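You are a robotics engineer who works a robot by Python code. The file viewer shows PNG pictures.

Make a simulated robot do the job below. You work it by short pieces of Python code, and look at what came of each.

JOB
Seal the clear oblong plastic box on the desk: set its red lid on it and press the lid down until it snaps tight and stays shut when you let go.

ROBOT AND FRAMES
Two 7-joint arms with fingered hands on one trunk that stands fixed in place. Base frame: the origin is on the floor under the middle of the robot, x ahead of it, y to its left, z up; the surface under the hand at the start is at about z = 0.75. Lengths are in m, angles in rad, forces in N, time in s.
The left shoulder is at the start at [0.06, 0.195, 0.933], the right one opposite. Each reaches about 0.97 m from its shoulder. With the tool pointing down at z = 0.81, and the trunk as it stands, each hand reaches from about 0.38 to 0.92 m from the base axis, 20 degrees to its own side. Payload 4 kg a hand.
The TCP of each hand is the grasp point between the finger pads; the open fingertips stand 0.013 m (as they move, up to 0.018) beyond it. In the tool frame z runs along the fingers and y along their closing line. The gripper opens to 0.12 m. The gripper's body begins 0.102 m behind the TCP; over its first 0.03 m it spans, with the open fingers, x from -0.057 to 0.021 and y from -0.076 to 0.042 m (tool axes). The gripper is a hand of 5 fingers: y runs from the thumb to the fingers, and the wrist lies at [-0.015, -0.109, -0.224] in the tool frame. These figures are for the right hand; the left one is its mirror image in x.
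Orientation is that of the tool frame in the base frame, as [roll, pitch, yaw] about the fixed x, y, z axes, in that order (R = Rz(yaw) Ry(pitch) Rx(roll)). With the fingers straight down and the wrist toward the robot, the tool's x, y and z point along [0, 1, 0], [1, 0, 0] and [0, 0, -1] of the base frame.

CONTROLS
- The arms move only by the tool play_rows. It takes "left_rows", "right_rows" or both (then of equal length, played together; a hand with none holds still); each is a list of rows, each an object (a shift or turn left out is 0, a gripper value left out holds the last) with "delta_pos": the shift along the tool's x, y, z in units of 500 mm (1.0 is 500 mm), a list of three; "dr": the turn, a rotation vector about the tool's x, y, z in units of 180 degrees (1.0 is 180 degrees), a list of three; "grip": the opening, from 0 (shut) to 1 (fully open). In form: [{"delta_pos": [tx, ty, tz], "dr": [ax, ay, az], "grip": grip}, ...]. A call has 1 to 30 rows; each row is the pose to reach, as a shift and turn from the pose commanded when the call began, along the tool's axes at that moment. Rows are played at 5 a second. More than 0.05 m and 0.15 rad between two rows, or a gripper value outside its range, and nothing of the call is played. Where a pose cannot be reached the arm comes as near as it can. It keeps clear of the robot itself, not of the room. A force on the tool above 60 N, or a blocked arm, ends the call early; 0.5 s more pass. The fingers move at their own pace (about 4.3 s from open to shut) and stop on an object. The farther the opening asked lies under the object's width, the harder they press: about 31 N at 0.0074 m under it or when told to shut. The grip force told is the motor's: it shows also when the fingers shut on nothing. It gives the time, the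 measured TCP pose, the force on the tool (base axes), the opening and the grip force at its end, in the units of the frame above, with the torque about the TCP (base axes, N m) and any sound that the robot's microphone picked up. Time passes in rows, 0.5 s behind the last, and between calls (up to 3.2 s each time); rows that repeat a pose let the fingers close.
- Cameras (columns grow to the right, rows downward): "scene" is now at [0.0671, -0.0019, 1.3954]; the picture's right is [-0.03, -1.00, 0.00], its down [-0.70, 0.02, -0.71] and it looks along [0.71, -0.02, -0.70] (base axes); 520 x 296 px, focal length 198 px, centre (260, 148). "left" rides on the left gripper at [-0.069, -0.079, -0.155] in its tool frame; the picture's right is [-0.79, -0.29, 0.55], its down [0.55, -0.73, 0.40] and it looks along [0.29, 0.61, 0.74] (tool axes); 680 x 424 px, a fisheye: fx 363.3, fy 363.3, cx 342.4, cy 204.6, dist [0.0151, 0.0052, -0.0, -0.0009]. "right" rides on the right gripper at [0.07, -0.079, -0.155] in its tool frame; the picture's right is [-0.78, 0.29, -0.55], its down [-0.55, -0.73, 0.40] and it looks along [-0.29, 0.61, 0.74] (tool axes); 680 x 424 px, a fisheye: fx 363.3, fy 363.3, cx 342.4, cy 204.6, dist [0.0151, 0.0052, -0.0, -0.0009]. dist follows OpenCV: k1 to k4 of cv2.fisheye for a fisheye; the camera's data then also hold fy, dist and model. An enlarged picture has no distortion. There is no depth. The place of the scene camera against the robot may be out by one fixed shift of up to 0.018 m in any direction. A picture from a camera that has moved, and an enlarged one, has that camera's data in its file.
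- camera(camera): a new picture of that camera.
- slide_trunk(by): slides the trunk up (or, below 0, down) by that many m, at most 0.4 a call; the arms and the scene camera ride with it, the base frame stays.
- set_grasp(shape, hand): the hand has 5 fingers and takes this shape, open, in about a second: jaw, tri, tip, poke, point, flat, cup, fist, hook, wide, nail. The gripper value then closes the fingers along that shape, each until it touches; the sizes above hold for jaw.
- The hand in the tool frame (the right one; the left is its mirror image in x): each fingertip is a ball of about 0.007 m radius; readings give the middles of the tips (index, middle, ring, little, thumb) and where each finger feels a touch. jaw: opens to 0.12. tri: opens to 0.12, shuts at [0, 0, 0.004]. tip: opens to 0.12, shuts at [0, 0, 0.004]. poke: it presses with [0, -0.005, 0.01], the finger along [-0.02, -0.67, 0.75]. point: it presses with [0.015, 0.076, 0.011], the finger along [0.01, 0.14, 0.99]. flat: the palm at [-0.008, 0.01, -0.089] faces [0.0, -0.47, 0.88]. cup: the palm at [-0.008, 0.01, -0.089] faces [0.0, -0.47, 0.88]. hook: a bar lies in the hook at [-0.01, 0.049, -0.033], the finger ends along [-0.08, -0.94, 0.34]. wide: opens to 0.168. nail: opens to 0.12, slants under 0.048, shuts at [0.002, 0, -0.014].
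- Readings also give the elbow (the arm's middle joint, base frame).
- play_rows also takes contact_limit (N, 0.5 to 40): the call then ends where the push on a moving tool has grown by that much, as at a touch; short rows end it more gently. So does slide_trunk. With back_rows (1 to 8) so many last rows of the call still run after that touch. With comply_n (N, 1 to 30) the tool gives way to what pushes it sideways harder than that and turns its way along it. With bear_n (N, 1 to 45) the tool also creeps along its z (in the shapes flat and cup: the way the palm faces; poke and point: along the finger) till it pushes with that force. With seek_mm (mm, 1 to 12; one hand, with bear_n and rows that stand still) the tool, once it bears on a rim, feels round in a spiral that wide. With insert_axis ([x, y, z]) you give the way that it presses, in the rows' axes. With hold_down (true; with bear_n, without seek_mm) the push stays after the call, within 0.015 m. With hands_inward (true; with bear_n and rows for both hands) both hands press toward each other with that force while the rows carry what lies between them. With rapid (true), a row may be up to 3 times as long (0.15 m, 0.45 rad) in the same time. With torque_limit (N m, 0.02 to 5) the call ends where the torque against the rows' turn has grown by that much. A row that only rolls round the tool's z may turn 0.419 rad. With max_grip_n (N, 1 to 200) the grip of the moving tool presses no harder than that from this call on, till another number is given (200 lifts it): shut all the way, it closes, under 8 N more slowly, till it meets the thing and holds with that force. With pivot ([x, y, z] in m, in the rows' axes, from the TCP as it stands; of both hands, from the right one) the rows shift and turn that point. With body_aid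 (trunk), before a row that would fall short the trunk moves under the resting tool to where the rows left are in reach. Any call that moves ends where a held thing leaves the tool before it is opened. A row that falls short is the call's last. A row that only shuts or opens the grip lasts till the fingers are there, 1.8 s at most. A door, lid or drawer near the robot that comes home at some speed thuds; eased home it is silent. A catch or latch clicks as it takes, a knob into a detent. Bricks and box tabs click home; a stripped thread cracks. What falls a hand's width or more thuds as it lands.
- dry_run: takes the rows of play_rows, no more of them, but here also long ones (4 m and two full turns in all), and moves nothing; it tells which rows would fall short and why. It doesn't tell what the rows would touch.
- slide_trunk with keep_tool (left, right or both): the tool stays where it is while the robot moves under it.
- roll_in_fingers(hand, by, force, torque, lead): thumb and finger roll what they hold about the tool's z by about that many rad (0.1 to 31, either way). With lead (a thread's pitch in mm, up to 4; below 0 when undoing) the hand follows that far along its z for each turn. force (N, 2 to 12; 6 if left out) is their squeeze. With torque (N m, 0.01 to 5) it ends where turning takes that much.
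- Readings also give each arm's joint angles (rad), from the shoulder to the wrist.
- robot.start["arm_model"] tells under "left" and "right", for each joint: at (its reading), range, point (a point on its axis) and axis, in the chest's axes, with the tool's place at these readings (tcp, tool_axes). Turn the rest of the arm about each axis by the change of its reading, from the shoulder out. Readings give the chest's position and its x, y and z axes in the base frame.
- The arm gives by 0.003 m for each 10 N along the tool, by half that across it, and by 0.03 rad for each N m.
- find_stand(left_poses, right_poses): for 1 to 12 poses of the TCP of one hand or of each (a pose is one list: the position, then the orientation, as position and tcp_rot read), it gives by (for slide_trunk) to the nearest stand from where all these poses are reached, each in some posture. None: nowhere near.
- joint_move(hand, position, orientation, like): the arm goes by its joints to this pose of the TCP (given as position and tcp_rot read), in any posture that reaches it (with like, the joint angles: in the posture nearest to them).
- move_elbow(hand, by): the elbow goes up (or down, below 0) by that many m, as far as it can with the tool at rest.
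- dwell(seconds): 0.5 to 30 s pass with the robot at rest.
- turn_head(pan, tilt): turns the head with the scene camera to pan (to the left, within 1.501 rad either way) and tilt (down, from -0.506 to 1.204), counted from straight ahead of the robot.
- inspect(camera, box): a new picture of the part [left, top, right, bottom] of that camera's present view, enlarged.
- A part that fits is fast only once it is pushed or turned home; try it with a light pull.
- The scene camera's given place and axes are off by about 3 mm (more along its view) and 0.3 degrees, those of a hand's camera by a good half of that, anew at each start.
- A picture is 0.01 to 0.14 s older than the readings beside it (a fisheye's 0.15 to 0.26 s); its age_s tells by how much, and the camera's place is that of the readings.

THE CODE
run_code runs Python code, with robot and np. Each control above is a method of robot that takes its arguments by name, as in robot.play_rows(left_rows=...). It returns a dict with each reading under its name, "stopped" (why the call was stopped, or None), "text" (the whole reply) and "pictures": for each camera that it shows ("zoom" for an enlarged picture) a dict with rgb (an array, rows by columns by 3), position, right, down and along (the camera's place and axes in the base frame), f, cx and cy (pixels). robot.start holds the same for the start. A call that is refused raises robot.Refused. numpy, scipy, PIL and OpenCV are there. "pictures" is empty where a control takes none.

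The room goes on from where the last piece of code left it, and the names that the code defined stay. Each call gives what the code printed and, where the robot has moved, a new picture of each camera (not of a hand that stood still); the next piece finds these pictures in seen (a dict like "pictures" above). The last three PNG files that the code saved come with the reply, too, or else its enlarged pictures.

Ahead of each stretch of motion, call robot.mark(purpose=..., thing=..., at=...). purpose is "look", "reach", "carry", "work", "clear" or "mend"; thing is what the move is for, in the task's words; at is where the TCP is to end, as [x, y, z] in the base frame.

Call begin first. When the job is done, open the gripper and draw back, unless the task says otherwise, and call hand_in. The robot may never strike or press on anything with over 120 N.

Request:
begin()

```text
The code runs in /workdir/runs/start0.
time_s: 0.0
left_position: [0.5782, 0.3975, 0.9776]
left_tcp_rot: [-3.14, 0.001, 1.571]
left_contact_force: [0.0, -0.1, 0.0]
left_moment: [0.0, 0.01, -0.03]
left_finger_gap: 0.1197
left_gripper_force: 0.1
left_shape: jaw
left_fingertips: [[-0.0058, 0.0671, 0.0051], [0.0111, 0.0663, 0.0053], [0.0274, 0.0683, -0.0005], [0.0428, 0.0676, -0.0175], [0.0006, -0.0672, 0.002]]
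left_joint angles: [0.086, 0.065, -0.038, 1.728, -0.318, 0.675, -0.061]
left_elbow: [0.1209, 0.3197, 1.2606]
right_position: [0.6718, -0.1001, 0.9794]
right_tcp_rot: [-3.14, -0.001, 1.57]
right_contact_force: [0.4, 0.5, 0.6]
right_moment: [0.0, 0.01, 0.01]
right_finger_gap: 0.1199
right_gripper_force: 0.0
right_shape: jaw
right_fingertips: [[0.0055, 0.0676, 0.0056], [-0.0112, 0.0671, 0.0056], [-0.0282, 0.0677, -0.0001], [-0.0429, 0.0691, -0.018], [-0.0002, -0.0666, 0.0024]]
right_joint angles: [-0.593, 0.419, -0.232, 1.613, -0.67, 0.712, 0.712]
right_elbow: [0.2125, -0.2155, 1.2551]
trunk travel left (down, up): [-0.355, 0.235]
chest position: [0.0018, 0.0011, 0.9334]
chest axes: [[1.0, -0.0002, -0.0018], [0.0002, 1.0, -0.0007], [0.0018, 0.0007, 1.0]]
head pan, tilt: [-0.03, 0.777]
at 0 s; pictures: scene, right, left
```

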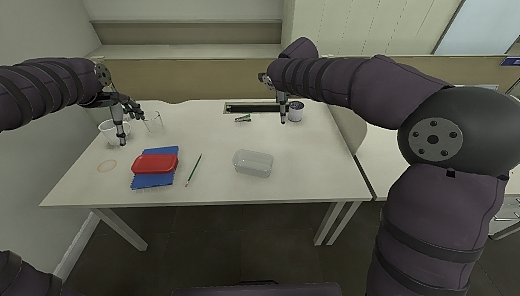

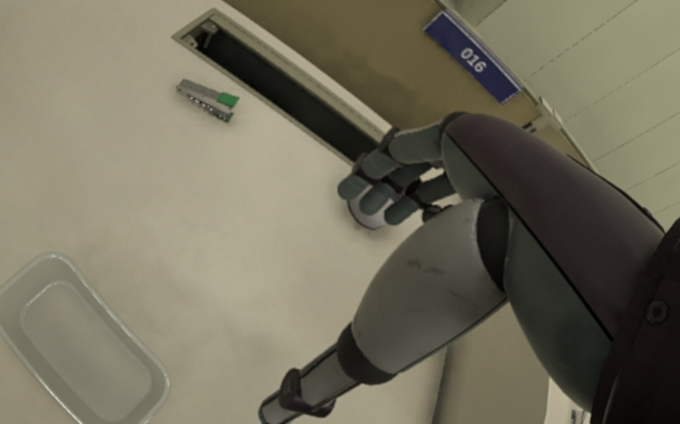

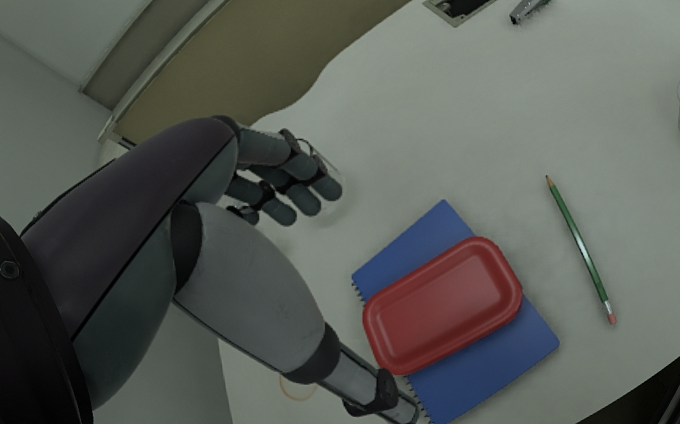

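```python
from PIL import Image
import json
print(robot.start.keys())
for k,p in robot.start['pictures'].items():
    print(k,{a:(b if a!='rgb' else b.shape) for a,b in p.items()})
print(robot.start['arm_model'])
z1=robot.inspect(camera='scene',box=[115,135,205,200])
z2=robot.inspect(camera='scene',box=[215,135,295,190])
z3=robot.inspect(camera='left',box=[340,190,570,420])
for z in (z1,z2,z3):
    print(z['text']); print({a:(b if a!='rgb' else b.shape) for a,b in z['pictures']['zoom'].items()})
```

```text
dict_keys(['stopped', 'text', 'time_s', 'left_position', 'left_tcp_rot', 'left_contact_force', 'left_moment', 'left_finger_gap', 'left_gripper_force', 'left_shape', 'left_fingertips', 'left_joint angles', 'left_elbow', 'right_position', 'right_tcp_rot', 'right_contact_force', 'right_moment', 'right_finger_gap', 'right_gripper_force', 'right_shape', 'right_fingertips', 'right_joint angles', 'right_elbow', 'trunk travel left (down, up)', 'chest position', 'chest axes', 'head pan, tilt', 'pictures', 'arm_model'])
scene {'position': array([ 0.0671, -0.0019,  1.3954]), 'right': array([-3.000e-02, -9.995e-01,  7.000e-04]), 'down': array([-0.7019,  0.0205, -0.712 ]), 'along': array([ 0.7116, -0.0219, -0.7022]), 'f': 197.7, 'cx': 260.0, 'cy': 148.0, 'age_s': 0.029, 'rgb': (296, 520, 3)}
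right {'position': array([ 0.5926, -0.0292,  1.1348]), 'right': array([ 0.2917, -0.7853,  0.546 ]), 'down': array([-0.7363, -0.5487, -0.3958]), 'along': array([ 0.6105, -0.2865, -0.7384]), 'f': 363.3, 'cx': 342.4, 'cy': 204.6, 'fy': 363.3, 'dist': array([ 0.0151,  0.0052, -0.    , -0.0009]), 'model': 'fisheye', 'age_s': 0.245, 'rgb': (424, 680, 3)}
left {'position': array([0.4996, 0.3302, 1.1326]), 'right': array([-0.2914, -0.7853, -0.5464]), 'down': array([-0.7354,  0.5491, -0.397 ]), 'along': array([ 0.6117,  0.2861, -0.7376]), 'f': 363.3, 'cx': 342.4, 'cy': 204.6, 'fy': 363.3, 'dist': array([ 0.0151,  0.0052, -0.    , -0.0009]), 'model': 'fisheye', 'age_s': 0.158, 'rgb': (424, 680, 3)}
{'left': {'at': [0.08517, 0.06423, -0.03822, 1.72718, -0.31817, 0.67562, -0.06144], 'range': [[-2.25147, 2.25147], [-1.46608, 2.05949], [-2.56563, 2.56563], [0.03491, 2.56563], [-2.86234, 2.86234], [-2.00713, 2.00713], [-3.00197, 3.00197]], 'point': [[0.0586, 0.1371, -0.1556], [0.0583, 0.194, 0.0005], [0.0649, 0.2306, 0.0994], [0.1176, 0.3196, 0.3265], [0.2354, 0.3374, 0.333], [0.4652, 0.4114, 0.2717], [0.5075, 0.4115, 0.2159]], 'axis': [[-0.0017, 0.3423, 0.9396], [-0.0844, 0.9362, -0.3412], [-0.0623, -0.3467, -0.9359], [-0.1223, 0.9333, -0.3376], [-0.9688, -0.0383, 0.245], [-0.0487, 0.9982, -0.0363], [-0.6039, -0.0005, 0.7971]], 'slides': [False, False, False, False, False, False, False], 'tcp': [0.5744, 0.3966, 0.0483], 'tool_axes': [[0.0002, 1.0, 0.0008], [1.0, -0.0002, 0.0025], [0.0025, 0.0008, -1.0]]}, 'right': {'at': [-0.59271, 0.41905, -0.23195, 1.61268, -0.66951, 0.71227, 0.71227], 'range': [[-2.25147, 2.25147], [-1.46608, 2.05949], [-2.56563, 2.56563], [0.03491, 2.56563], [-2.86234, 2.86234], [-2.00713, 2.00713], [-3.00197, 3.00197]], 'point': [[0.0586, -0.1382, -0.1558], [0.0583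, -0.1953, 0.0003], [0.0938, -0.2059, 0.0992], [0.2093, -0.2147, 0.3202], [0.3197, -0.1694, 0.3206], [0.5582, -0.1158, 0.273], [0.6005, -0.1158, 0.2172]], 'axis': [[0.0017, 0.3436, -0.9391], [-0.5591, 0.779, 0.284], [0.3359, -0.1004, 0.9366], [-0.3699, 0.9004, 0.2291], [0.8514, 0.4272, -0.3043], [-0.5208, 0.7572, -0.3942], [0.6039, 0.0005, -0.7971]], 'slides': [False, False, False, False, False, False, False], 'tcp': [0.6674, -0.1007, 0.0496], 'tool_axes': [[0.0002, 1.0, 0.0007], [1.0, -0.0002, 0.0026], [0.0026, 0.0007, -1.0]]}}
4.55 times; it has an f, cx and cy of its own
{'position': array([ 0.0671, -0.0019,  1.3954]), 'right': array([-3.000e-02, -9.995e-01,  7.000e-04]), 'down': array([-0.7019,  0.0205, -0.712 ]), 'along': array([ 0.7116, -0.0219, -0.7022]), 'f': 900.2, 'cx': 715.4, 'cy': 59.2, 'age_s': 0.029, 'rgb': (296, 520, 3)}
5.38 times; it has an f, cx and cy of its own
{'position': array([ 0.0671, -0.0019,  1.3954]), 'right': array([-3.000e-02, -9.995e-01,  7.000e-04]), 'down': array([-0.7019,  0.0205, -0.712 ]), 'along': array([ 0.7116, -0.0219, -0.7022]), 'f': 1063.8, 'cx': 286.9, 'cy': 70.0, 'age_s': 0.029, 'rgb': (296, 520, 3)}
2.24 times; it has an f, cx and cy of its own
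{'position': array([0.4996, 0.3302, 1.1326]), 'right': array([-0.2914, -0.7853, -0.5464]), 'down': array([-0.7354,  0.5491, -0.397 ]), 'along': array([ 0.6117,  0.2861, -0.7376]), 'f': 813.0, 'cx': 6.0, 'cy': 39.8, 'age_s': 0.158, 'rgb': (680, 680, 3)}
at 0 s; pictures: 002_zoom.png, 003_zoom.png, 004_zoom.png
```

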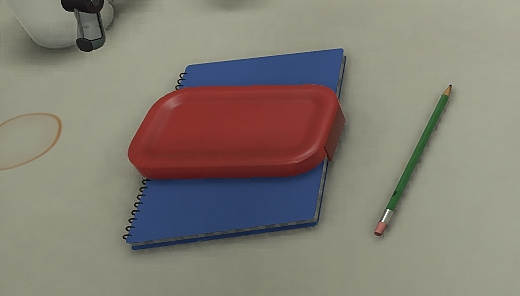

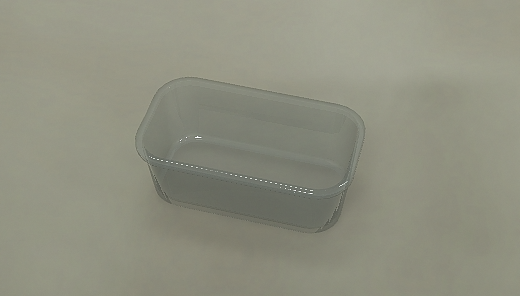

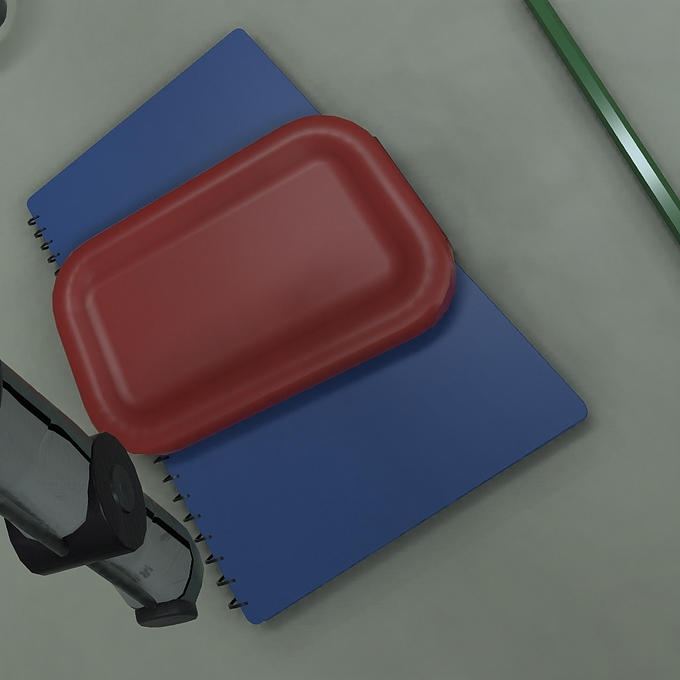

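```python
z4=robot.inspect(camera='right',box=[0,240,190,424])
z5=robot.inspect(camera='scene',box=[150,145,190,180])
z6=robot.inspect(camera='left',box=[440,225,540,325])
for z in (z4,z5,z6):
    print(z['text']); print({a:(b if a!='rgb' else b.shape) for a,b in z['pictures']['zoom'].items()})
```

```text
1.58 times; it has an f, cx and cy of its own
{'position': array([ 0.5926, -0.0292,  1.1348]), 'right': array([ 0.2917, -0.7853,  0.546 ]), 'down': array([-0.7363, -0.5487, -0.3958]), 'along': array([ 0.6105, -0.2865, -0.7384]), 'f': 575.5, 'cx': 936.4, 'cy': 9.9, 'age_s': 0.245, 'rgb': (680, 680, 3)}
8.46 times; it has an f, cx and cy of its own
{'position': array([ 0.0671, -0.0019,  1.3954]), 'right': array([-3.000e-02, -9.995e-01,  7.000e-04]), 'down': array([-0.7019,  0.0205, -0.712 ]), 'along': array([ 0.7116, -0.0219, -0.7022]), 'f': 1671.7, 'cx': 1021.1, 'cy': 25.4, 'age_s': 0.029, 'rgb': (296, 520, 3)}
5.34 times; it has an f, cx and cy of its own
{'position': array([0.4996, 0.3302, 1.1326]), 'right': array([-0.2914, -0.7853, -0.5464]), 'down': array([-0.7354,  0.5491, -0.397 ]), 'along': array([ 0.6117,  0.2861, -0.7376]), 'f': 1938.9, 'cx': -533.7, 'cy': -85.9, 'age_s': 0.158, 'rgb': (680, 680, 3)}
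at 0 s; pictures: 005_zoom.png, 006_zoom.png, 007_zoom.png
```

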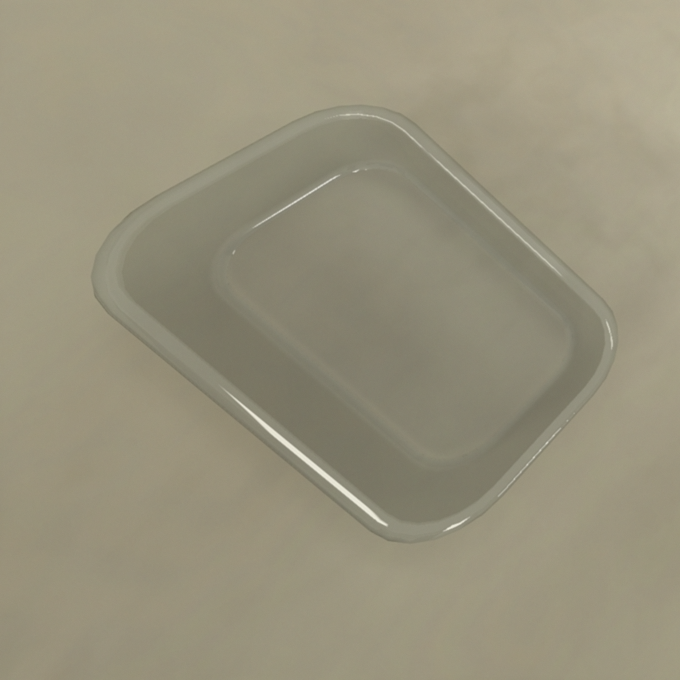

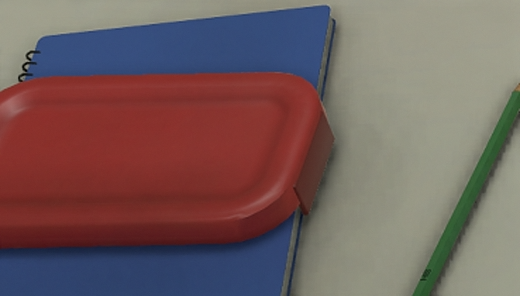

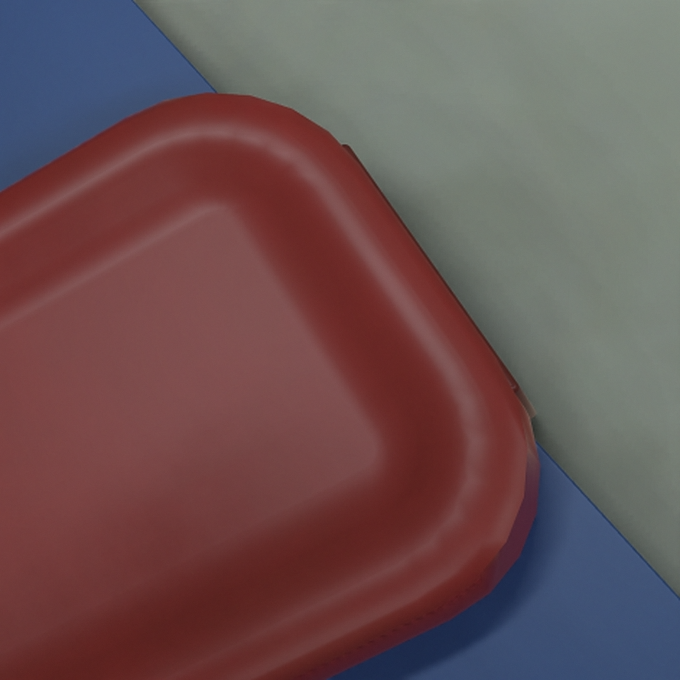

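```python
z7=robot.inspect(camera='scene',box=[212,92,272,130])
z8=robot.inspect(camera='right',box=[150,0,280,130])
z9=robot.inspect(camera='left',box=[410,0,570,100])
for z in (z7,z8,z9):
    print(z['text']); print({a:(b if a!='rgb' else b.shape) for a,b in z['pictures']['zoom'].items()})
```

```text
7.79 times; it has an f, cx and cy of its own
{'position': array([ 0.0671, -0.0019,  1.3954]), 'right': array([-3.000e-02, -9.995e-01,  7.000e-04]), 'down': array([-0.7019,  0.0205, -0.712 ]), 'along': array([ 0.7116, -0.0219, -0.7022]), 'f': 1539.8, 'cx': 400.2, 'cy': 436.2, 'age_s': 0.029, 'rgb': (296, 520, 3)}
3.83 times; it has an f, cx and cy of its own
{'position': array([ 0.5926, -0.0292,  1.1348]), 'right': array([ 0.2917, -0.7853,  0.546 ]), 'down': array([-0.7363, -0.5487, -0.3958]), 'along': array([ 0.6105, -0.2865, -0.7384]), 'f': 1390.0, 'cx': 918.9, 'cy': 971.8, 'age_s': 0.245, 'rgb': (680, 680, 3)}
3.01 times; it has an f, cx and cy of its own
{'position': array([0.4996, 0.3302, 1.1326]), 'right': array([-0.2914, -0.7853, -0.5464]), 'down': array([-0.7354,  0.5491, -0.397 ]), 'along': array([ 0.6117,  0.2861, -0.7376]), 'f': 1091.8, 'cx': -211.4, 'cy': 903.8, 'age_s': 0.158, 'rgb': (680, 680, 3)}
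at 0 s; pictures: 008_zoom.png, 009_zoom.png, 010_zoom.png
```

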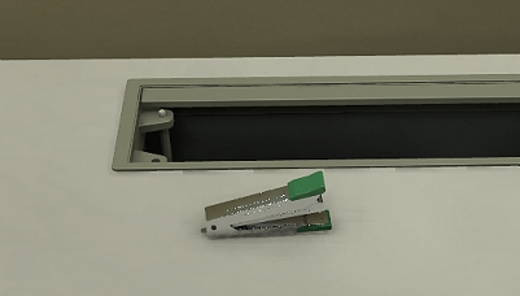

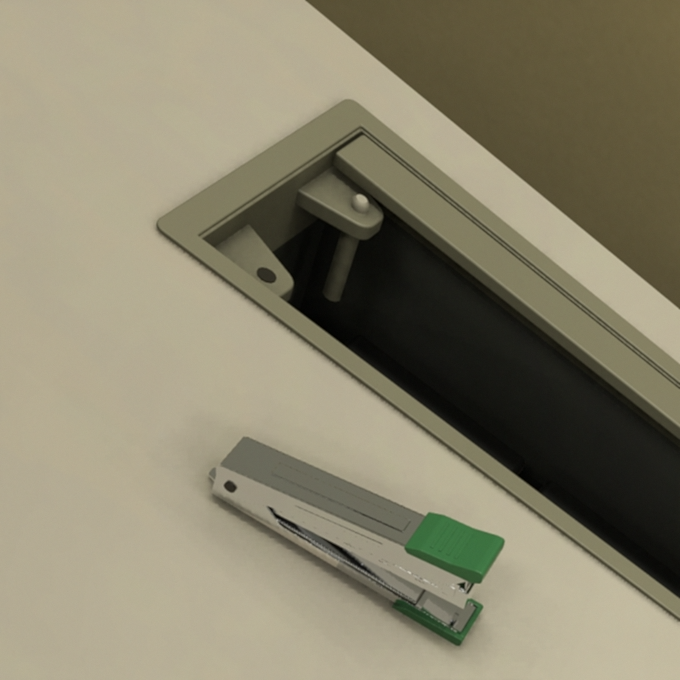

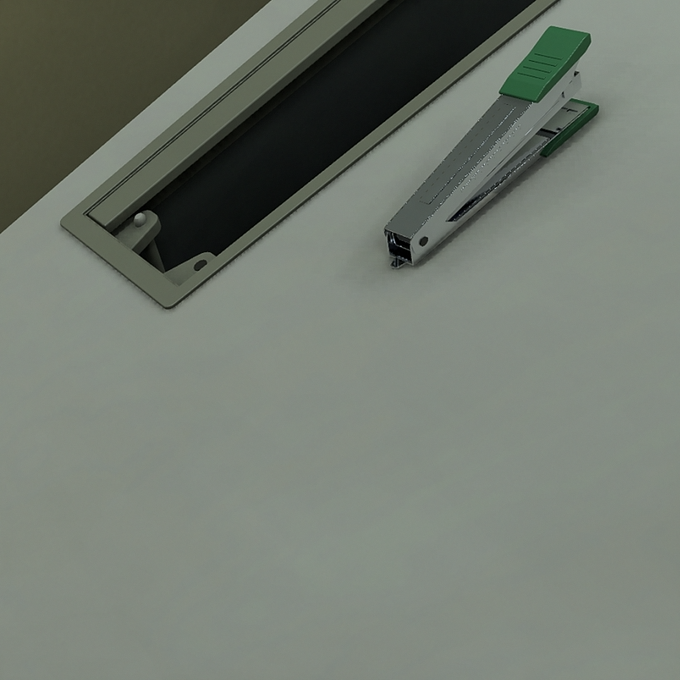

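```python
from scipy.optimize import least_squares
from scipy.spatial.transform import Rotation as Rot
import cv2
Z=lambda z:z['pictures']['zoom']
def ray(p,u,v):
    if p.get('model')=='fisheye':
        K=np.array([[p['f'],0,p['cx']],[0,p['fy'],p['cy']],[0,0,1]])
        x,y=cv2.fisheye.undistortPoints(np.array([[[u,v]]],float),K,np.array(p['dist'],float))[0,0]
    else:
        x=(u-p['cx'])/p['f']; y=(v-p['cy'])/p['f']
    d=p['along']+x*p['right']+y*p['down']
    return np.array(p['position'],float),d/np.linalg.norm(d)
def proj(p,X):
    X=np.atleast_2d(X)-p['position']
    x=X@p['right'];y=X@p['down'];z=X@p['along']
    if p.get('model')=='fisheye':
        r=np.hypot(x,y);th=np.arctan2(r,z);k=p['dist']
        td=th*(1+k[0]*th**2+k[1]*th**4+k[2]*th**6+k[3]*th**8)
        return np.c_[p['cx']+p['f']*td*x/r,p['cy']+p['f']*td*y/r]
    return np.c_[p['cx']+p['f']*x/z,p['cy']+p['f']*y/z]
def onz(p,u,v,z):
    o,d=ray(p,u,v); return o+d*(z-o[2])/d[2]
def tri(rays):
    A=np.zeros((3,3));b=np.zeros(3)
    for o,d in rays:
        M=np.eye(3)-np.outer(d,d);A+=M;b+=M@o
    X=np.linalg.solve(A,b)
    return X,[np.linalg.norm(np.cross(X-o,d)) for o,d in rays]
np.set_printoptions(precision=4,suppress=True)
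L={'near':((112,170),(156,226),(168,309)),
   'far':((128,80),(349,98),(60,223)),
   'ball':((162.5,113),(360.5,202),(140,219)),
   'hole':((156.5,160),(266,275),(200.5,265)),
   'rivet':((213.5,228),(230,486),(423.5,241.5)),
   'green':((323,171),(504,540),(550,26))}
for k,(s,r,l) in L.items():
    X,e=tri([ray(Z(z8),*r),ray(Z(z9),*l)])
    print(k,X,np.round(e,4),proj(Z(z7),X),s,onz(Z(z7),*s,X[2]))
# notebook corners scene z1 vs left z3
N={'fr':((343,48),(240,27)),'fl':((187,65),(26,205)),'nr':((317,219),(589,412)),'nl':((130,244),(253,625))}
for k,(s,l) in N.items():
    X,e=tri([ray(Z(z1),*s),ray(Z(z3),*l)]); print(k,X,np.round(e,4),onz(Z(z3),*l,0.76),onz(Z(z1),*s,0.76))
```

```text
near [0.9887 0.1763 0.7494] [0.0011 0.0011] [[113.0161 180.8944]] (112, 170) [1.0023 0.1784 0.7494]
far [1.1085 0.1765 0.7498] [0.0007 0.0007] [[128.5611  90.0284]] (128, 80) [1.123  0.1783 0.7498]
ball [1.0723 0.1479 0.7429] [0.0009 0.0009] [[162.8582 123.229 ]] (162.5, 113) [1.0864 0.1493 0.7429]
hole [1.0106 0.148  0.7411] [0.0011 0.0011] [[156.2795 172.1396]] (156.5, 160) [1.0261 0.1491 0.7411]
rivet [0.9069 0.0987 0.7579] [0.001 0.001] [[213.9417 239.147 ]] (213.5, 228) [0.9194 0.0996 0.7579]
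green [0.9331 0.0245 0.7843] [0.0013 0.0013] [[322.4156 182.4209]] (323, 171) [0.9464 0.0241 0.7843]
fr [0.7193 0.3492 0.7751] [0.0029 0.0029] [0.7258 0.3518 0.76  ] [0.7383 0.3566 0.76  ]
fl [0.69   0.4861 0.7866] [0.0019 0.0019] [0.7035 0.4997 0.76  ] [0.7182 0.5057 0.76  ]
nr [0.5196 0.321  0.7682] [0.0026 0.0026] [0.5184 0.3229 0.76  ] [0.5272 0.3232 0.76  ]
nl [0.4981 0.4636 0.7718] [0.0009 0.0009] [0.4977 0.4689 0.76  ] [0.5065 0.4714 0.76  ]
at 0 s; pictures: none, as the robot has not moved
```

```python
zp_s=robot.inspect(camera='scene',box=[170,148,220,192])
zp_l=robot.inspect(camera='left',box=[510,165,660,335])
zb_s=robot.inspect(camera='scene',box=[226,143,280,183])
def enh(p,s=2):
    g=p['rgb'].astype(float)
    lo,hi=np.percentile(g,1),np.percentile(g,99.5)
    g=np.clip((g-lo)/(hi-lo),0,1)*255
    return cv2.resize(g.astype(np.uint8),None,fx=s,fy=s,interpolation=cv2.INTER_CUBIC)
Image.fromarray(enh(Z(zb_s),2)).save('a.png')
Image.fromarray(Z(zp_s)['rgb']).save('b.png')
Image.fromarray(Z(zp_l)['rgb']).save('c.png')
```

```text
at 0 s; pictures: a.png, b.png, c.png
```

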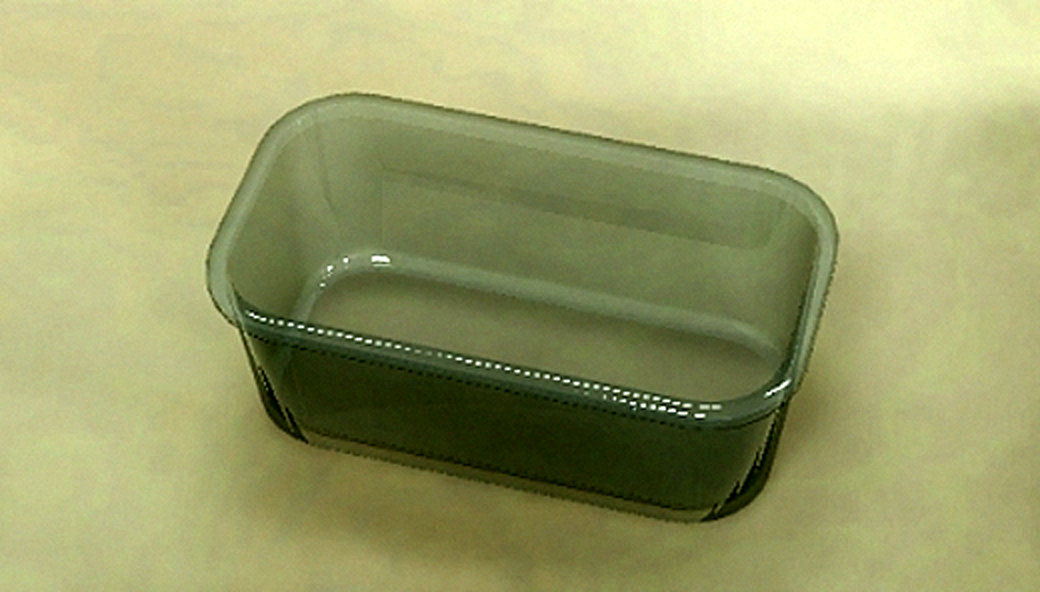

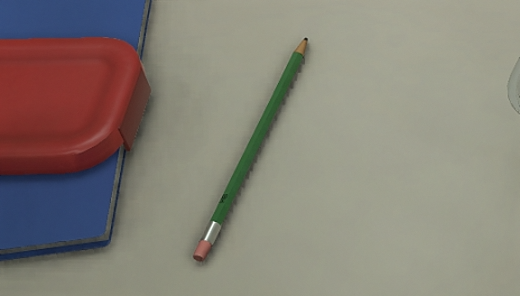

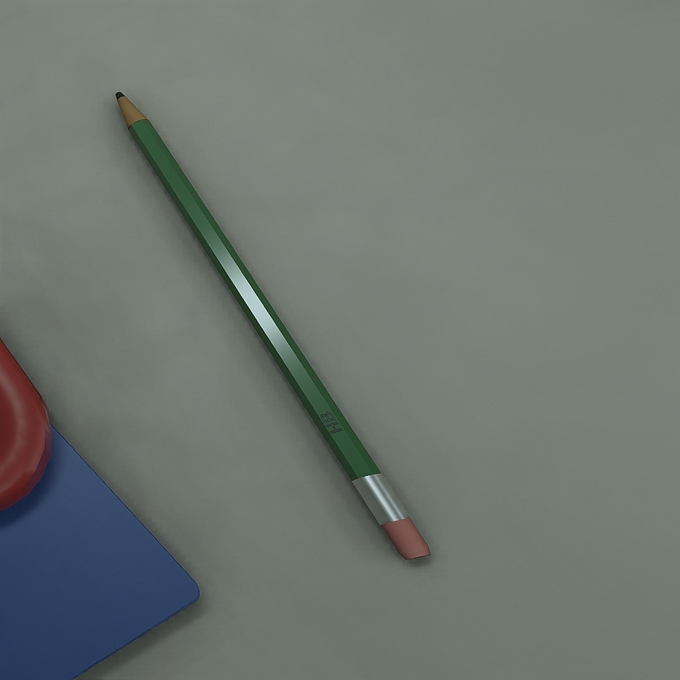

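```python
def adj(p,d):
    q=dict(p);R=Rot.from_rotvec(d[3:6]).as_matrix()
    q['position']=p['position']+d[:3]
    for k in('right','down','along'): q[k]=R@p[k]
    return q
def sdf(P,cx,cy,yaw,a,b,r):
    c,s=np.cos(yaw),np.sin(yaw)
    x=(P[:,0]-cx)*c+(P[:,1]-cy)*s; y=-(P[:,0]-cx)*s+(P[:,1]-cy)*c
    qx=np.abs(x)-(a-r);qy=np.abs(y)-(b-r)
    return np.hypot(np.maximum(qx,0),np.maximum(qy,0))+np.minimum(np.maximum(qx,qy),0)-r
def rr(cx,cy,yaw,a,b,r,z,n=12):
    P=[]
    for i,(sx,sy) in enumerate([(1,1),(-1,1),(-1,-1),(1,-1)]):
        for t in np.linspace(i*np.pi/2,(i+1)*np.pi/2,n):
            P.append((sx*(a-r)+r*np.cos(t),sy*(b-r)+r*np.sin(t)))
    P=np.array(P);c,s=np.cos(yaw),np.sin(yaw)
    return np.c_[cx+P[:,0]*c-P[:,1]*s,cy+P[:,0]*s+P[:,1]*c,np.full(len(P),z)]
def onzs(p,UV,z):
    UV=np.array(UV,float)
    D=p['along']+np.outer((UV[:,0]-p['cx'])/p['f'],p['right'])+np.outer((UV[:,1]-p['cy'])/p['f'],p['down'])
    return p['position']+D*((z-p['position'][2])/D[:,2])[:,None]
box_s=np.array([(355,93),(420,103),(560,129),(700,155),(770,169),(812,191),(834,219),(839,245),(822,313),(806,370),(790,400),(750,424),(700,428),(600,409),(450,377),(300,345),(240,326),(214,299),(206,266),(218,226),(240,183),(265,138),(295,109),(325,97)])/2
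box_r=np.array([(355,105),(320,110),(250,146),(190,177),(133,210),(105,243),(92,278),(97,299),(115,319),(200,390),(290,465),(365,528),(402,543),(440,537),(472,521),(520,478),(575,415),(605,378),(618,338),(612,310),(598,293),(520,220),(450,155),(410,119),(385,108)],float)
pts=[[('s',z7,s),('r',z8,r),('l',z9,l)] for s,r,l in L.values()]
pts+=[[('s',z1,s),('l',z3,l)] for s,l in N.values()]
pts+=[[('s',zp_s,(306.5,38)),('l',zp_l,(118.5,93))],[('s',zp_s,(212,232.5)),('l',zp_l,(381,499))]]
X0=np.array([tri([ray(Z(z),*uv) for c,z,uv in o])[0] for o in pts])
def res(x):
    D={'s':x[0:6],'r':x[6:12],'l':x[12:18]};B=x[18:25];X=x[25:].reshape(-1,3)
    r=[D['s'][:3]/0.010,D['s'][3:]/0.004,D['r'][:3]/0.0015,D['r'][3:]/0.003,D['l'][:3]/0.0015,D['l'][3:]/0.003]
    for o,Xi in zip(pts,X):
        for c,z,uv in o: r.append((proj(adj(Z(z),D[c]),Xi)[0]-uv)/1.5)
    r.append(sdf(onzs(adj(Z(zb_s),D['s']),box_s,B[6]),*B[:6])/0.001)
    r.append(sdf(onzs(adj(Z(z4),D['r']),box_r,B[6]),*B[:6])/0.001)
    r.append([(X[-1,2]-X[0,2]-0.002)/0.001,(X[-2,2]-X[0,2]-0.002)/0.001,(X[1,2]-X[0,2])/0.0005])
    return np.concatenate(r)
x0=np.r_[np.zeros(18),0.57,0.01,-0.25,0.045,0.075,0.02,0.80,X0.ravel()]
s=least_squares(res,x0,loss='soft_l1');x=s.x
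print(s.cost);print(x[:18].reshape(3,6));print('box',x[18:25]);print(x[25:].reshape(-1,3))
print(np.sqrt(np.diag(np.linalg.inv(s.jac.T@s.jac)))[:25])
print(np.round(res(x),1))
DS,DR,DL=x[0:6],x[6:12],x[12:18];BOX=x[18:25]
```

```text
6.2978498652687565
[[-0.0058  0.0017 -0.0046 -0.0014  0.0005 -0.0003]
 [ 0.0002  0.0001  0.0011  0.0002  0.0002  0.0015]
 [-0.0001 -0.0002 -0.001   0.0007  0.0001 -0.0014]]
box [ 0.5835  0.0092 -0.2887  0.046   0.0816  0.0272  0.8092]
[[0.9865 0.1764 0.7511]
 [1.1063 0.1768 0.7512]
 [1.0702 0.1482 0.7443]
 [1.0089 0.1482 0.7425]
 [0.906  0.0991 0.7585]
 [0.9322 0.0249 0.7848]
 [0.7222 0.3513 0.7647]
 [0.6992 0.4959 0.7672]
 [0.5184 0.3228 0.7579]
 [0.4977 0.4692 0.7585]
 [0.678  0.2381 0.7534]
 [0.5226 0.2654 0.7534]]
[0.0038 0.0029 0.0031 0.0032 0.0026 0.0024 0.0014 0.0015 0.0017 0.0028
 0.0023 0.0024 0.0013 0.0015 0.0017 0.0029 0.0023 0.0025 0.0015 0.0016
 0.0057 0.0004 0.0007 0.0011 0.0031]
[-0.6  0.2 -0.5 -0.4  0.1 -0.1  0.1  0.1  0.8  0.1  0.1  0.5 -0.1 -0.1
 -0.6  0.2  0.  -0.5  0.5 -0.3 -0.3 -0.4  0.4 -0.2  0.1 -0.3 -0.2  0.5
 -0.5 -0.1  0.  -0.2 -0.1  0.2 -0.1 -0.1 -0.3  0.7  0.2 -0.2  0.1 -0.1
  0.2 -0.3 -0.1  0.1 -0.   0.1 -0.4  0.   0.3 -0.3  0.4  0.3  0.2 -0.3
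 -0.   0.2  0.1 -0.1 -0.   0.1 -0.6  0.3  0.1 -0.3 -0.1  0.   0.  -0.
  0.6 -0.  -0.2  0.3  0.1  0.3 -0.1 -0.1  0.3  0.   0.3  0.6  0.5 -0.1
 -0.3 -0.4 -0.3 -0.2  0.8  1.1  0.4  0.5  0.3  0.1 -0.2 -0.6 -0.5  0.3
  0.1 -0.5  0.2  0.3 -0.1  0.3 -0.2  0.3  0.5 -0.1  0.1 -0.  -0.2 -0.3
 -0.4 -0.4 -0.2 -0.1 -0.1  0.6 -0.  -0.2  0.1 -0.  -0.1 -0.2 -0.5 -0.6
 -0.3  0.2  0.3  0.1]
at 0 s; pictures: none, as the robot has not moved
```

```python
zl_s=robot.inspect(camera='scene',box=[124,143,186,180])
zl_l=robot.inspect(camera='left',box=[345,270,455,385])
zl_s2=robot.inspect(camera='scene',box=[120,148,156,180])
def gam(p,s=2,g=0.7):
    a=(np.clip(p['rgb']/200.,0,1)**g*255).astype(np.uint8)
    return cv2.resize(a,None,fx=s,fy=s,interpolation=cv2.INTER_CUBIC)
Image.fromarray(gam(Z(zl_s),2.5)).save('a.png')
Image.fromarray(gam(Z(zl_l),1.3)).save('b.png')
Image.fromarray(gam(Z(zl_s2),2)).save('c.png')
```

```text
at 0 s; pictures: a.png, b.png, c.png
```

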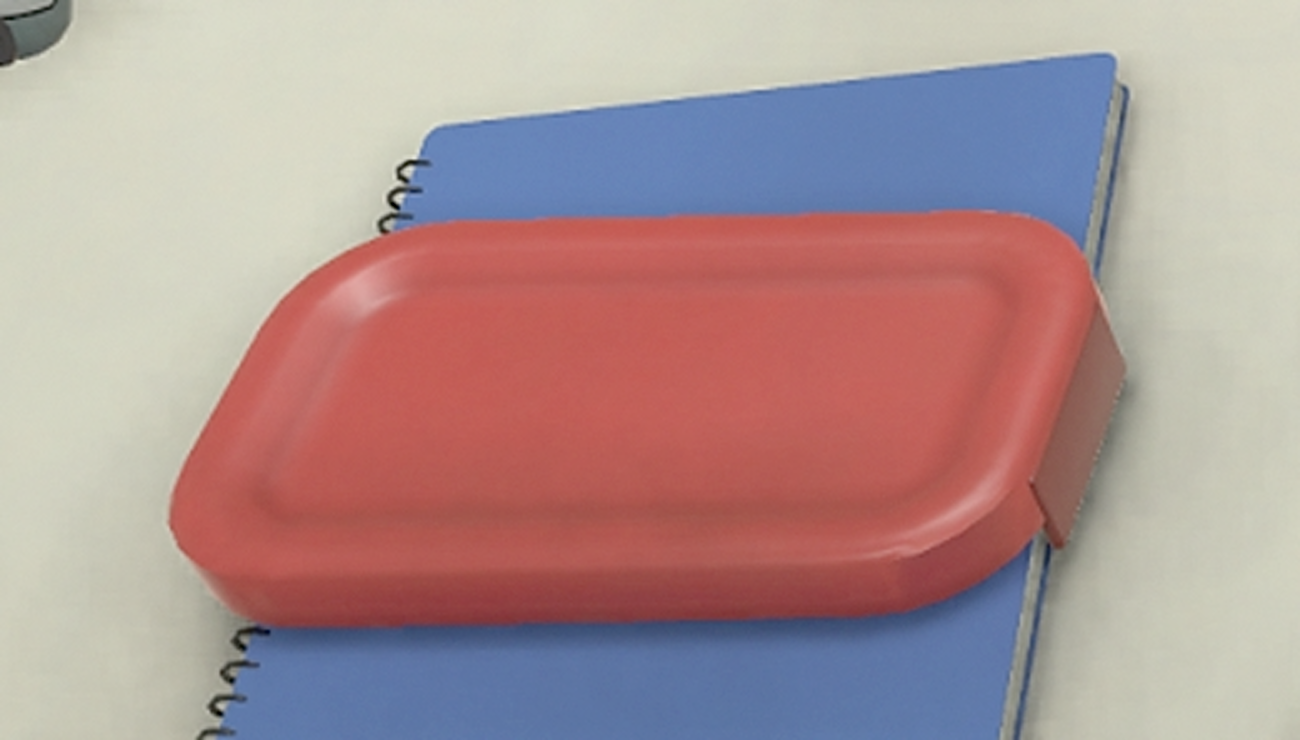

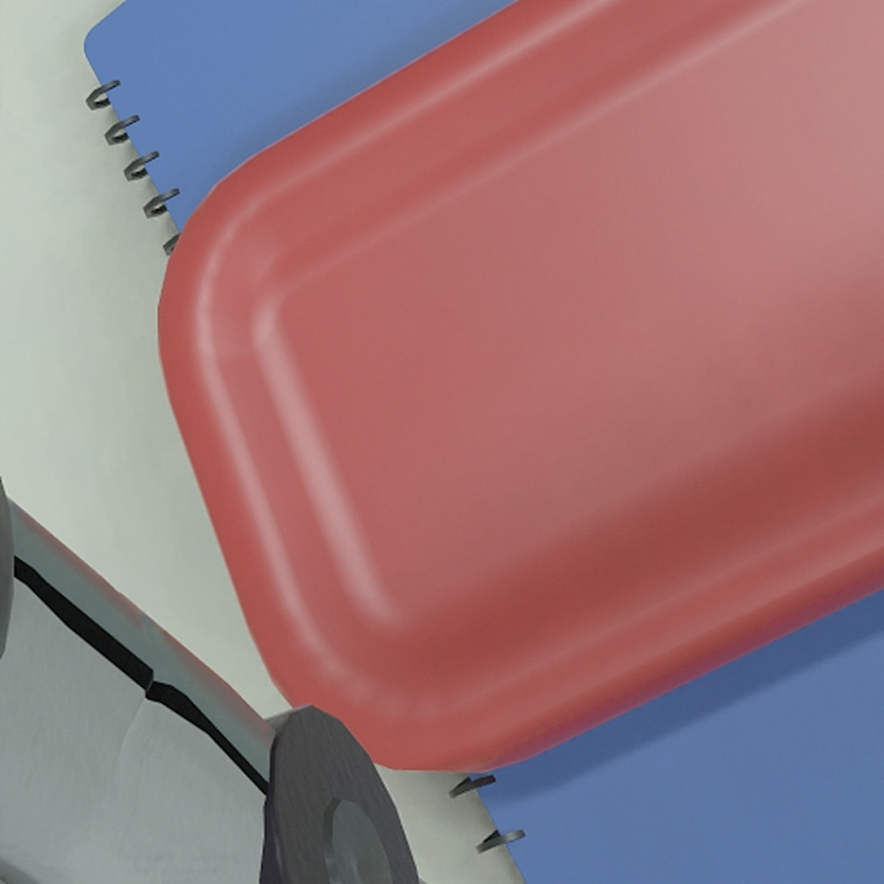

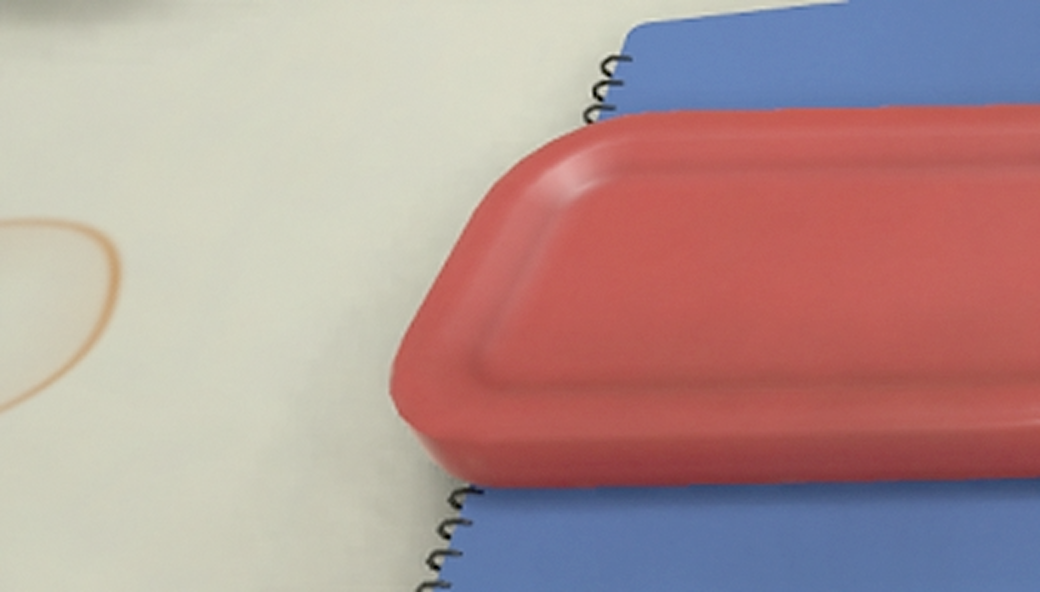

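```python
from scipy.spatial import ConvexHull
def redmask(p):
    a=cv2.GaussianBlur(p['rgb'].astype(np.float32),(0,0),0.7)
    m=((a[...,0]-a[...,1]>18)&(a[...,0]>1.25*a[...,1])&(a[...,0]>a[...,2])).astype(np.uint8)
    n,lab,st,_=cv2.connectedComponentsWithStats(m)
    return (lab==1+np.argmax(st[1:,4])).astype(np.uint8)
def contour(p,step=8):
    c=max(cv2.findContours(redmask(p),cv2.RETR_EXTERNAL,cv2.CHAIN_APPROX_NONE)[0],key=len)[:,0,:].astype(float)
    return c[::step]+0.5
def hulld(P2,Q):
    h=ConvexHull(P2);return (Q@h.equations[:,:2].T+h.equations[:,2]).max(1)
def lidpts(a,b,r,h,e=0.002):
    return np.vstack([rr(0,0,0,a,b,r,0),rr(0,0,0,a,b,r,h-e),rr(0,0,0,a-e,b-e,r-e,h)])
ps=adj(Z(zl_s),DS);pl=adj(Z(z3),DL)
cs=contour(ps);cl=contour(pl)
cs=cs[~((cs[:,0]>410)&(cs[:,1]>108))]
cl=cl[~((cl[:,0]<130)&(cl[:,1]>425))]
cl=cl[~((cl[:,0]>368)&(cl[:,1]<262))]
def res2(x):
    P=Rot.from_euler('xyz',x[3:6]).apply(lidpts(*x[6:10]))+x[:3]
    return np.r_[hulld(proj(ps,P),cs),hulld(proj(pl,P),cl),x[3]/0.02,x[4]/0.01]
s=least_squares(res2,[0.6,0.40,0.76,0,0,0,0.048,0.084,0.028,0.016],loss='soft_l1',x_scale=0.01);LID=s.x
print(LID,s.cost,np.std(res2(LID)));print(np.sqrt(np.diag(np.linalg.inv(s.jac.T@s.jac))))
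# tab corners
p6=adj(Z(z6),DL)
for nm,a,b in [('near top',(1032/2.5,482/2.5),(517,389)),('far top',(1097/2.5,283/2.5),(347,145)),('near bot',(1061/2.5,548/2.5),(536,415))]:
    print(nm,tri([ray(ps,*a),ray(p6,*b)]))
# notebook edges
ps1=adj(Z(z1),DS)
for z in (0.757,0.76,0.763,0.766):
    print(z,onzs(ps,np.array([(445,125),(1100,53),(1115,70),(1001,735)])/2.5,z)[:,:2].ravel(),onzs(pl,[(32,197),(232,30),(247,31),(585,404)],z)[:,:2].ravel())
def draw(p,P,s=2,col=(0,255,0),img=None):
    im=gam(p,s) if img is None else img
    for u,v in proj(p,P)*s: cv2.circle(im,(int(u),int(v)),1,col,-1)
    return im
P=Rot.from_euler('xyz',LID[3:6]).apply(lidpts(*LID[6:10]))+LID[:3]
Image.fromarray(draw(ps,P)).save('a.png');Image.fromarray(draw(pl,P,1.3)).save('b.png')
```

```text
[0.6104 0.4137 0.761  0.002  0.0231 0.0015 0.0482 0.084  0.0282 0.0196] 62.29111835374875 0.9905651901888172
[0.0002 0.0002 0.0007 0.0037 0.0143 0.0022 0.0001 0.0003 0.0006 0.0012]
near top (array([0.5854, 0.329 , 0.7747]), [np.float64(0.0005440346388256321), np.float64(0.0005440346388256184)])
far top (array([0.633 , 0.3278, 0.7811]), [np.float64(0.0007605989924765444), np.float64(0.0007605989924762636)])
near bot (array([0.5852, 0.329 , 0.7542]), [np.float64(0.0007726994778155902), np.float64(0.0007726994778155441)])
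0.757 [0.7095 0.5006 0.729  0.3589 0.7232 0.3539 0.5354 0.327 ] [0.707  0.4954 0.728  0.3559 0.7226 0.3498 0.5209 0.3224]
0.76 [0.7064 0.4982 0.7258 0.3572 0.7201 0.3523 0.5332 0.3254] [0.7053 0.4941 0.7261 0.3557 0.7209 0.3496 0.5207 0.3225]
0.763 [0.7034 0.4959 0.7227 0.3555 0.717  0.3506 0.5309 0.3239] [0.7037 0.4927 0.7243 0.3554 0.7191 0.3495 0.5206 0.3226]
0.766 [0.7003 0.4935 0.7195 0.3538 0.7138 0.3489 0.5287 0.3223] [0.702  0.4914 0.7225 0.3552 0.7173 0.3493 0.5204 0.3226]
at 0 s; pictures: a.png, b.png
```

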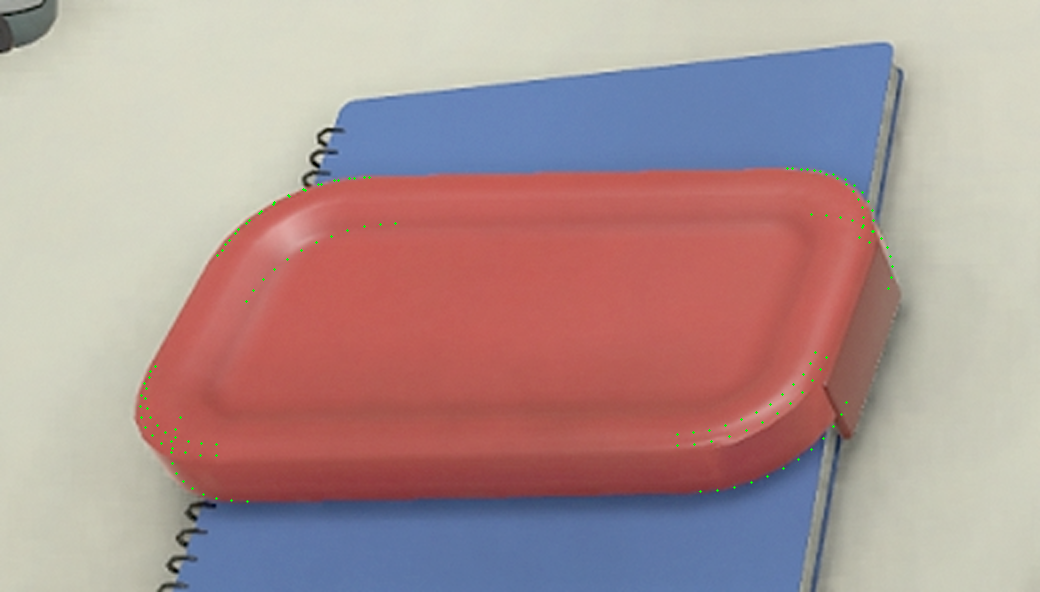

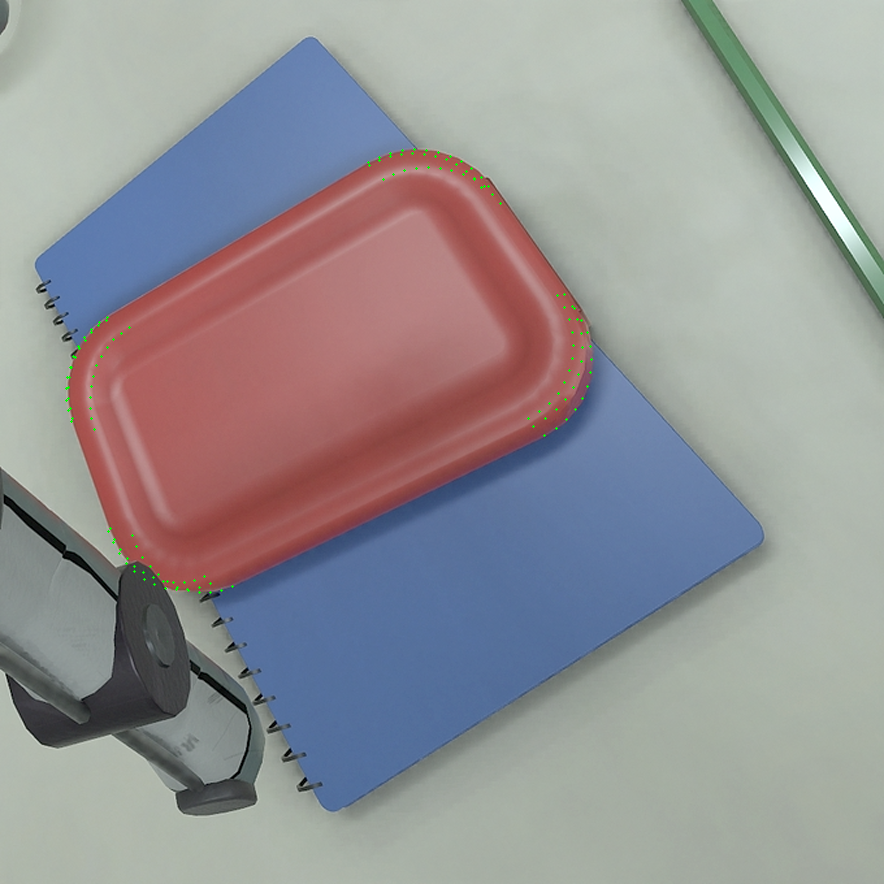

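```python
from scipy.interpolate import CubicSpline, PchipInterpolator
R0=Rot.from_matrix(np.array([[0,1,0],[1,0,0],[0,0,-1]],float).T)
def Rt(yaw=0,tilt=0): return Rot.from_euler('z',yaw)*Rot.from_euler('y',tilt)*R0
last=robot.start
def pose(r,h='left'): return np.array(r[h+'_position'],float),Rot.from_euler('xyz',r[h+'_tcp_rot'])
def mkrows(p0,r0,P,Rs,G=None):
    rows=[]
    for i,(p,r) in enumerate(zip(P,Rs)):
        row={'delta_pos':(r0.inv().apply(p-p0)/0.5).tolist(),'dr':((r0.inv()*r).as_rotvec()/np.pi).tolist()}
        if G is not None: row['grip']=float(G[i] if np.ndim(G) else G)
        rows.append(row)
    return rows
def ease(n): 
    t=np.arange(1,n+1)/n; return t*t*(3-2*t)
def line(p0,r0,p1,r1,n,G=None,s=None):
    s=ease(n) if s is None else s
    w=(r0.inv()*r1).as_rotvec()
    return mkrows(p0,r0,[p0+(np.array(p1)-p0)*t for t in s],[r0*Rot.from_rotvec(w*t) for t in s],G)
Rg=Rt(0,-0.025)
print(Rg.apply([[0,0.055,0.0055],[0,-0.055,0.002]]))
print(robot.find_stand(left_poses=[[0.6104,0.4137,0.776,*Rg.as_euler('xyz')],[0.5835,0.009,0.81,*Rt(-0.289,-0.025).as_euler('xyz')]])['text'])
p0,r0=pose(last)
print(robot.dry_run(left_rows=mkrows(p0,r0,np.array([[0.6104,0.4137,0.82],[0.6104,0.4137,0.776],[0.6104,0.4137,0.87],[0.5835,0.009,0.87],[0.5835,0.009,0.81]]),[Rg,Rg,Rg,Rt(-0.289,-0.025),Rt(-0.289,-0.025)]))['text'])
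robot.mark(purpose='reach',thing='red lid',at=[0.6104,0.4137,0.776])
last=robot.play_rows(left_rows=line(p0,r0,[0.6104,0.4137,0.812],Rg,8,1.0))
print(last['text'])
```

```text
[[ 0.0551  0.     -0.0041]
 [-0.0549  0.     -0.0034]]
by: 0.0
every row is in reach
left fingertips at the last pose, as now bent (base frame): [[0.645, -0.016, 0.808], [0.65, 0.0, 0.808], [0.655, 0.016, 0.813], [0.66, 0.031, 0.831], [0.518, 0.028, 0.808]]
time_s: 2.9
left_position: [0.6082, 0.4136, 0.8146]
left_tcp_rot: [3.119, -0.004, 1.569]
left_contact_force: [-0.2, 0.8, -0.5]
left_moment: [0.01, -0.02, 0.02]
left_finger_gap: 0.1197
left_gripper_force: 0.1
left_shape: jaw
left_fingertips: [[-0.0058, 0.0671, 0.0051], [0.0111, 0.0663, 0.0053], [0.0274, 0.0683, -0.0005], [0.0428, 0.0676, -0.0175], [0.0006, -0.0672, 0.002]]
left_joint angles: [0.188, 0.305, -0.094, 1.852, -0.278, 0.253, -0.15]
left_elbow: [0.199, 0.3359, 1.2279]
right_position: [0.6719, -0.1003, 0.9796]
right_tcp_rot: [-3.14, 0.001, 1.57]
right_contact_force: [-0.2, 0.2, 0.9]
right_moment: [-0.03, 0.03, 0.02]
right_finger_gap: 0.1199
right_gripper_force: 0.0
right_shape: jaw
right_fingertips: [[0.0055, 0.0676, 0.0056], [-0.0112, 0.0671, 0.0056], [-0.0282, 0.0677, -0.0001], [-0.0429, 0.0691, -0.018], [-0.0002, -0.0666, 0.0024]]
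right_joint angles: [-0.592, 0.419, -0.232, 1.613, -0.668, 0.714, 0.71]
right_elbow: [0.2125, -0.2155, 1.2551]
left joints allow a turn about the tool's z of: [2.269, -3.142]
trunk travel left (down, up): [-0.355, 0.235]
chest position: [0.0019, 0.0012, 0.9334]
chest axes: [[1.0, 0.0, -0.002], [0.0, 1.0, -0.0007], [0.002, 0.0007, 1.0]]
head pan, tilt: [-0.03, 0.777]
at 3 s; pictures: scene, left
```

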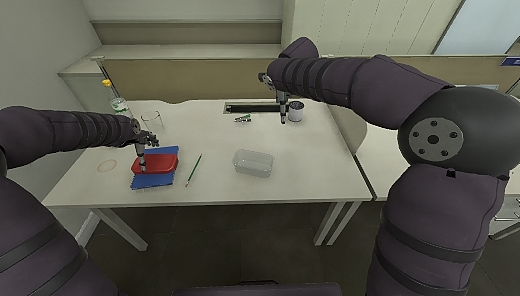

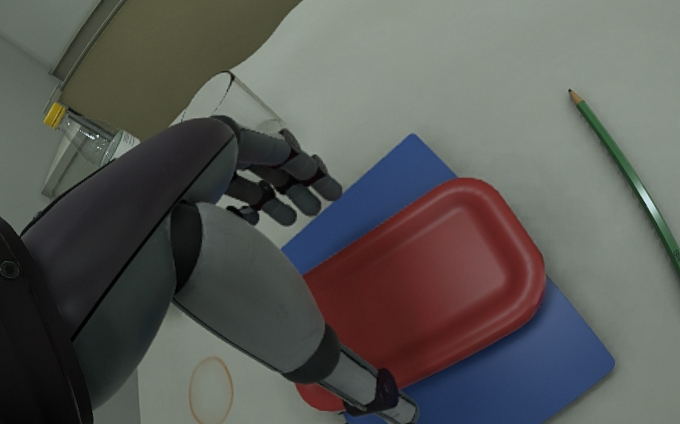

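```python
zn=robot.inspect(camera='left',box=[280,130,600,424])
zs=robot.inspect(camera='scene',box=[110,125,200,195])
print(zn['text'],{a:(b if a!='rgb' else b.shape) for a,b in Z(zn).items()})
pn=adj(Z(zn),DL)
Image.fromarray(draw(pn,P,1.5)).save('a.png')
pp,rr_=pose(last)
tips=rr_.apply(last['left_fingertips'])+pp
print(tips)
Image.fromarray(draw(adj(Z(zs),DS),np.vstack([P,tips]),2)).save('b.png')
```

```text
1.57 times; it has an f, cx and cy of its own {'position': array([0.5279, 0.344 , 0.9665]), 'right': array([-0.2783, -0.782 , -0.5576]), 'down': array([-0.7243,  0.5522, -0.4129]), 'along': array([ 0.6309,  0.2889, -0.7201]), 'f': 571.3, 'cx': 112.4, 'cy': 169.6, 'age_s': 0.185, 'rgb': (680, 680, 3)}
[[0.6754 0.4077 0.811 ]
 [0.6746 0.4246 0.8108]
 [0.6765 0.4409 0.8168]
 [0.6755 0.4562 0.8338]
 [0.5411 0.4143 0.8111]]
at 3 s; pictures: a.png, b.png
```

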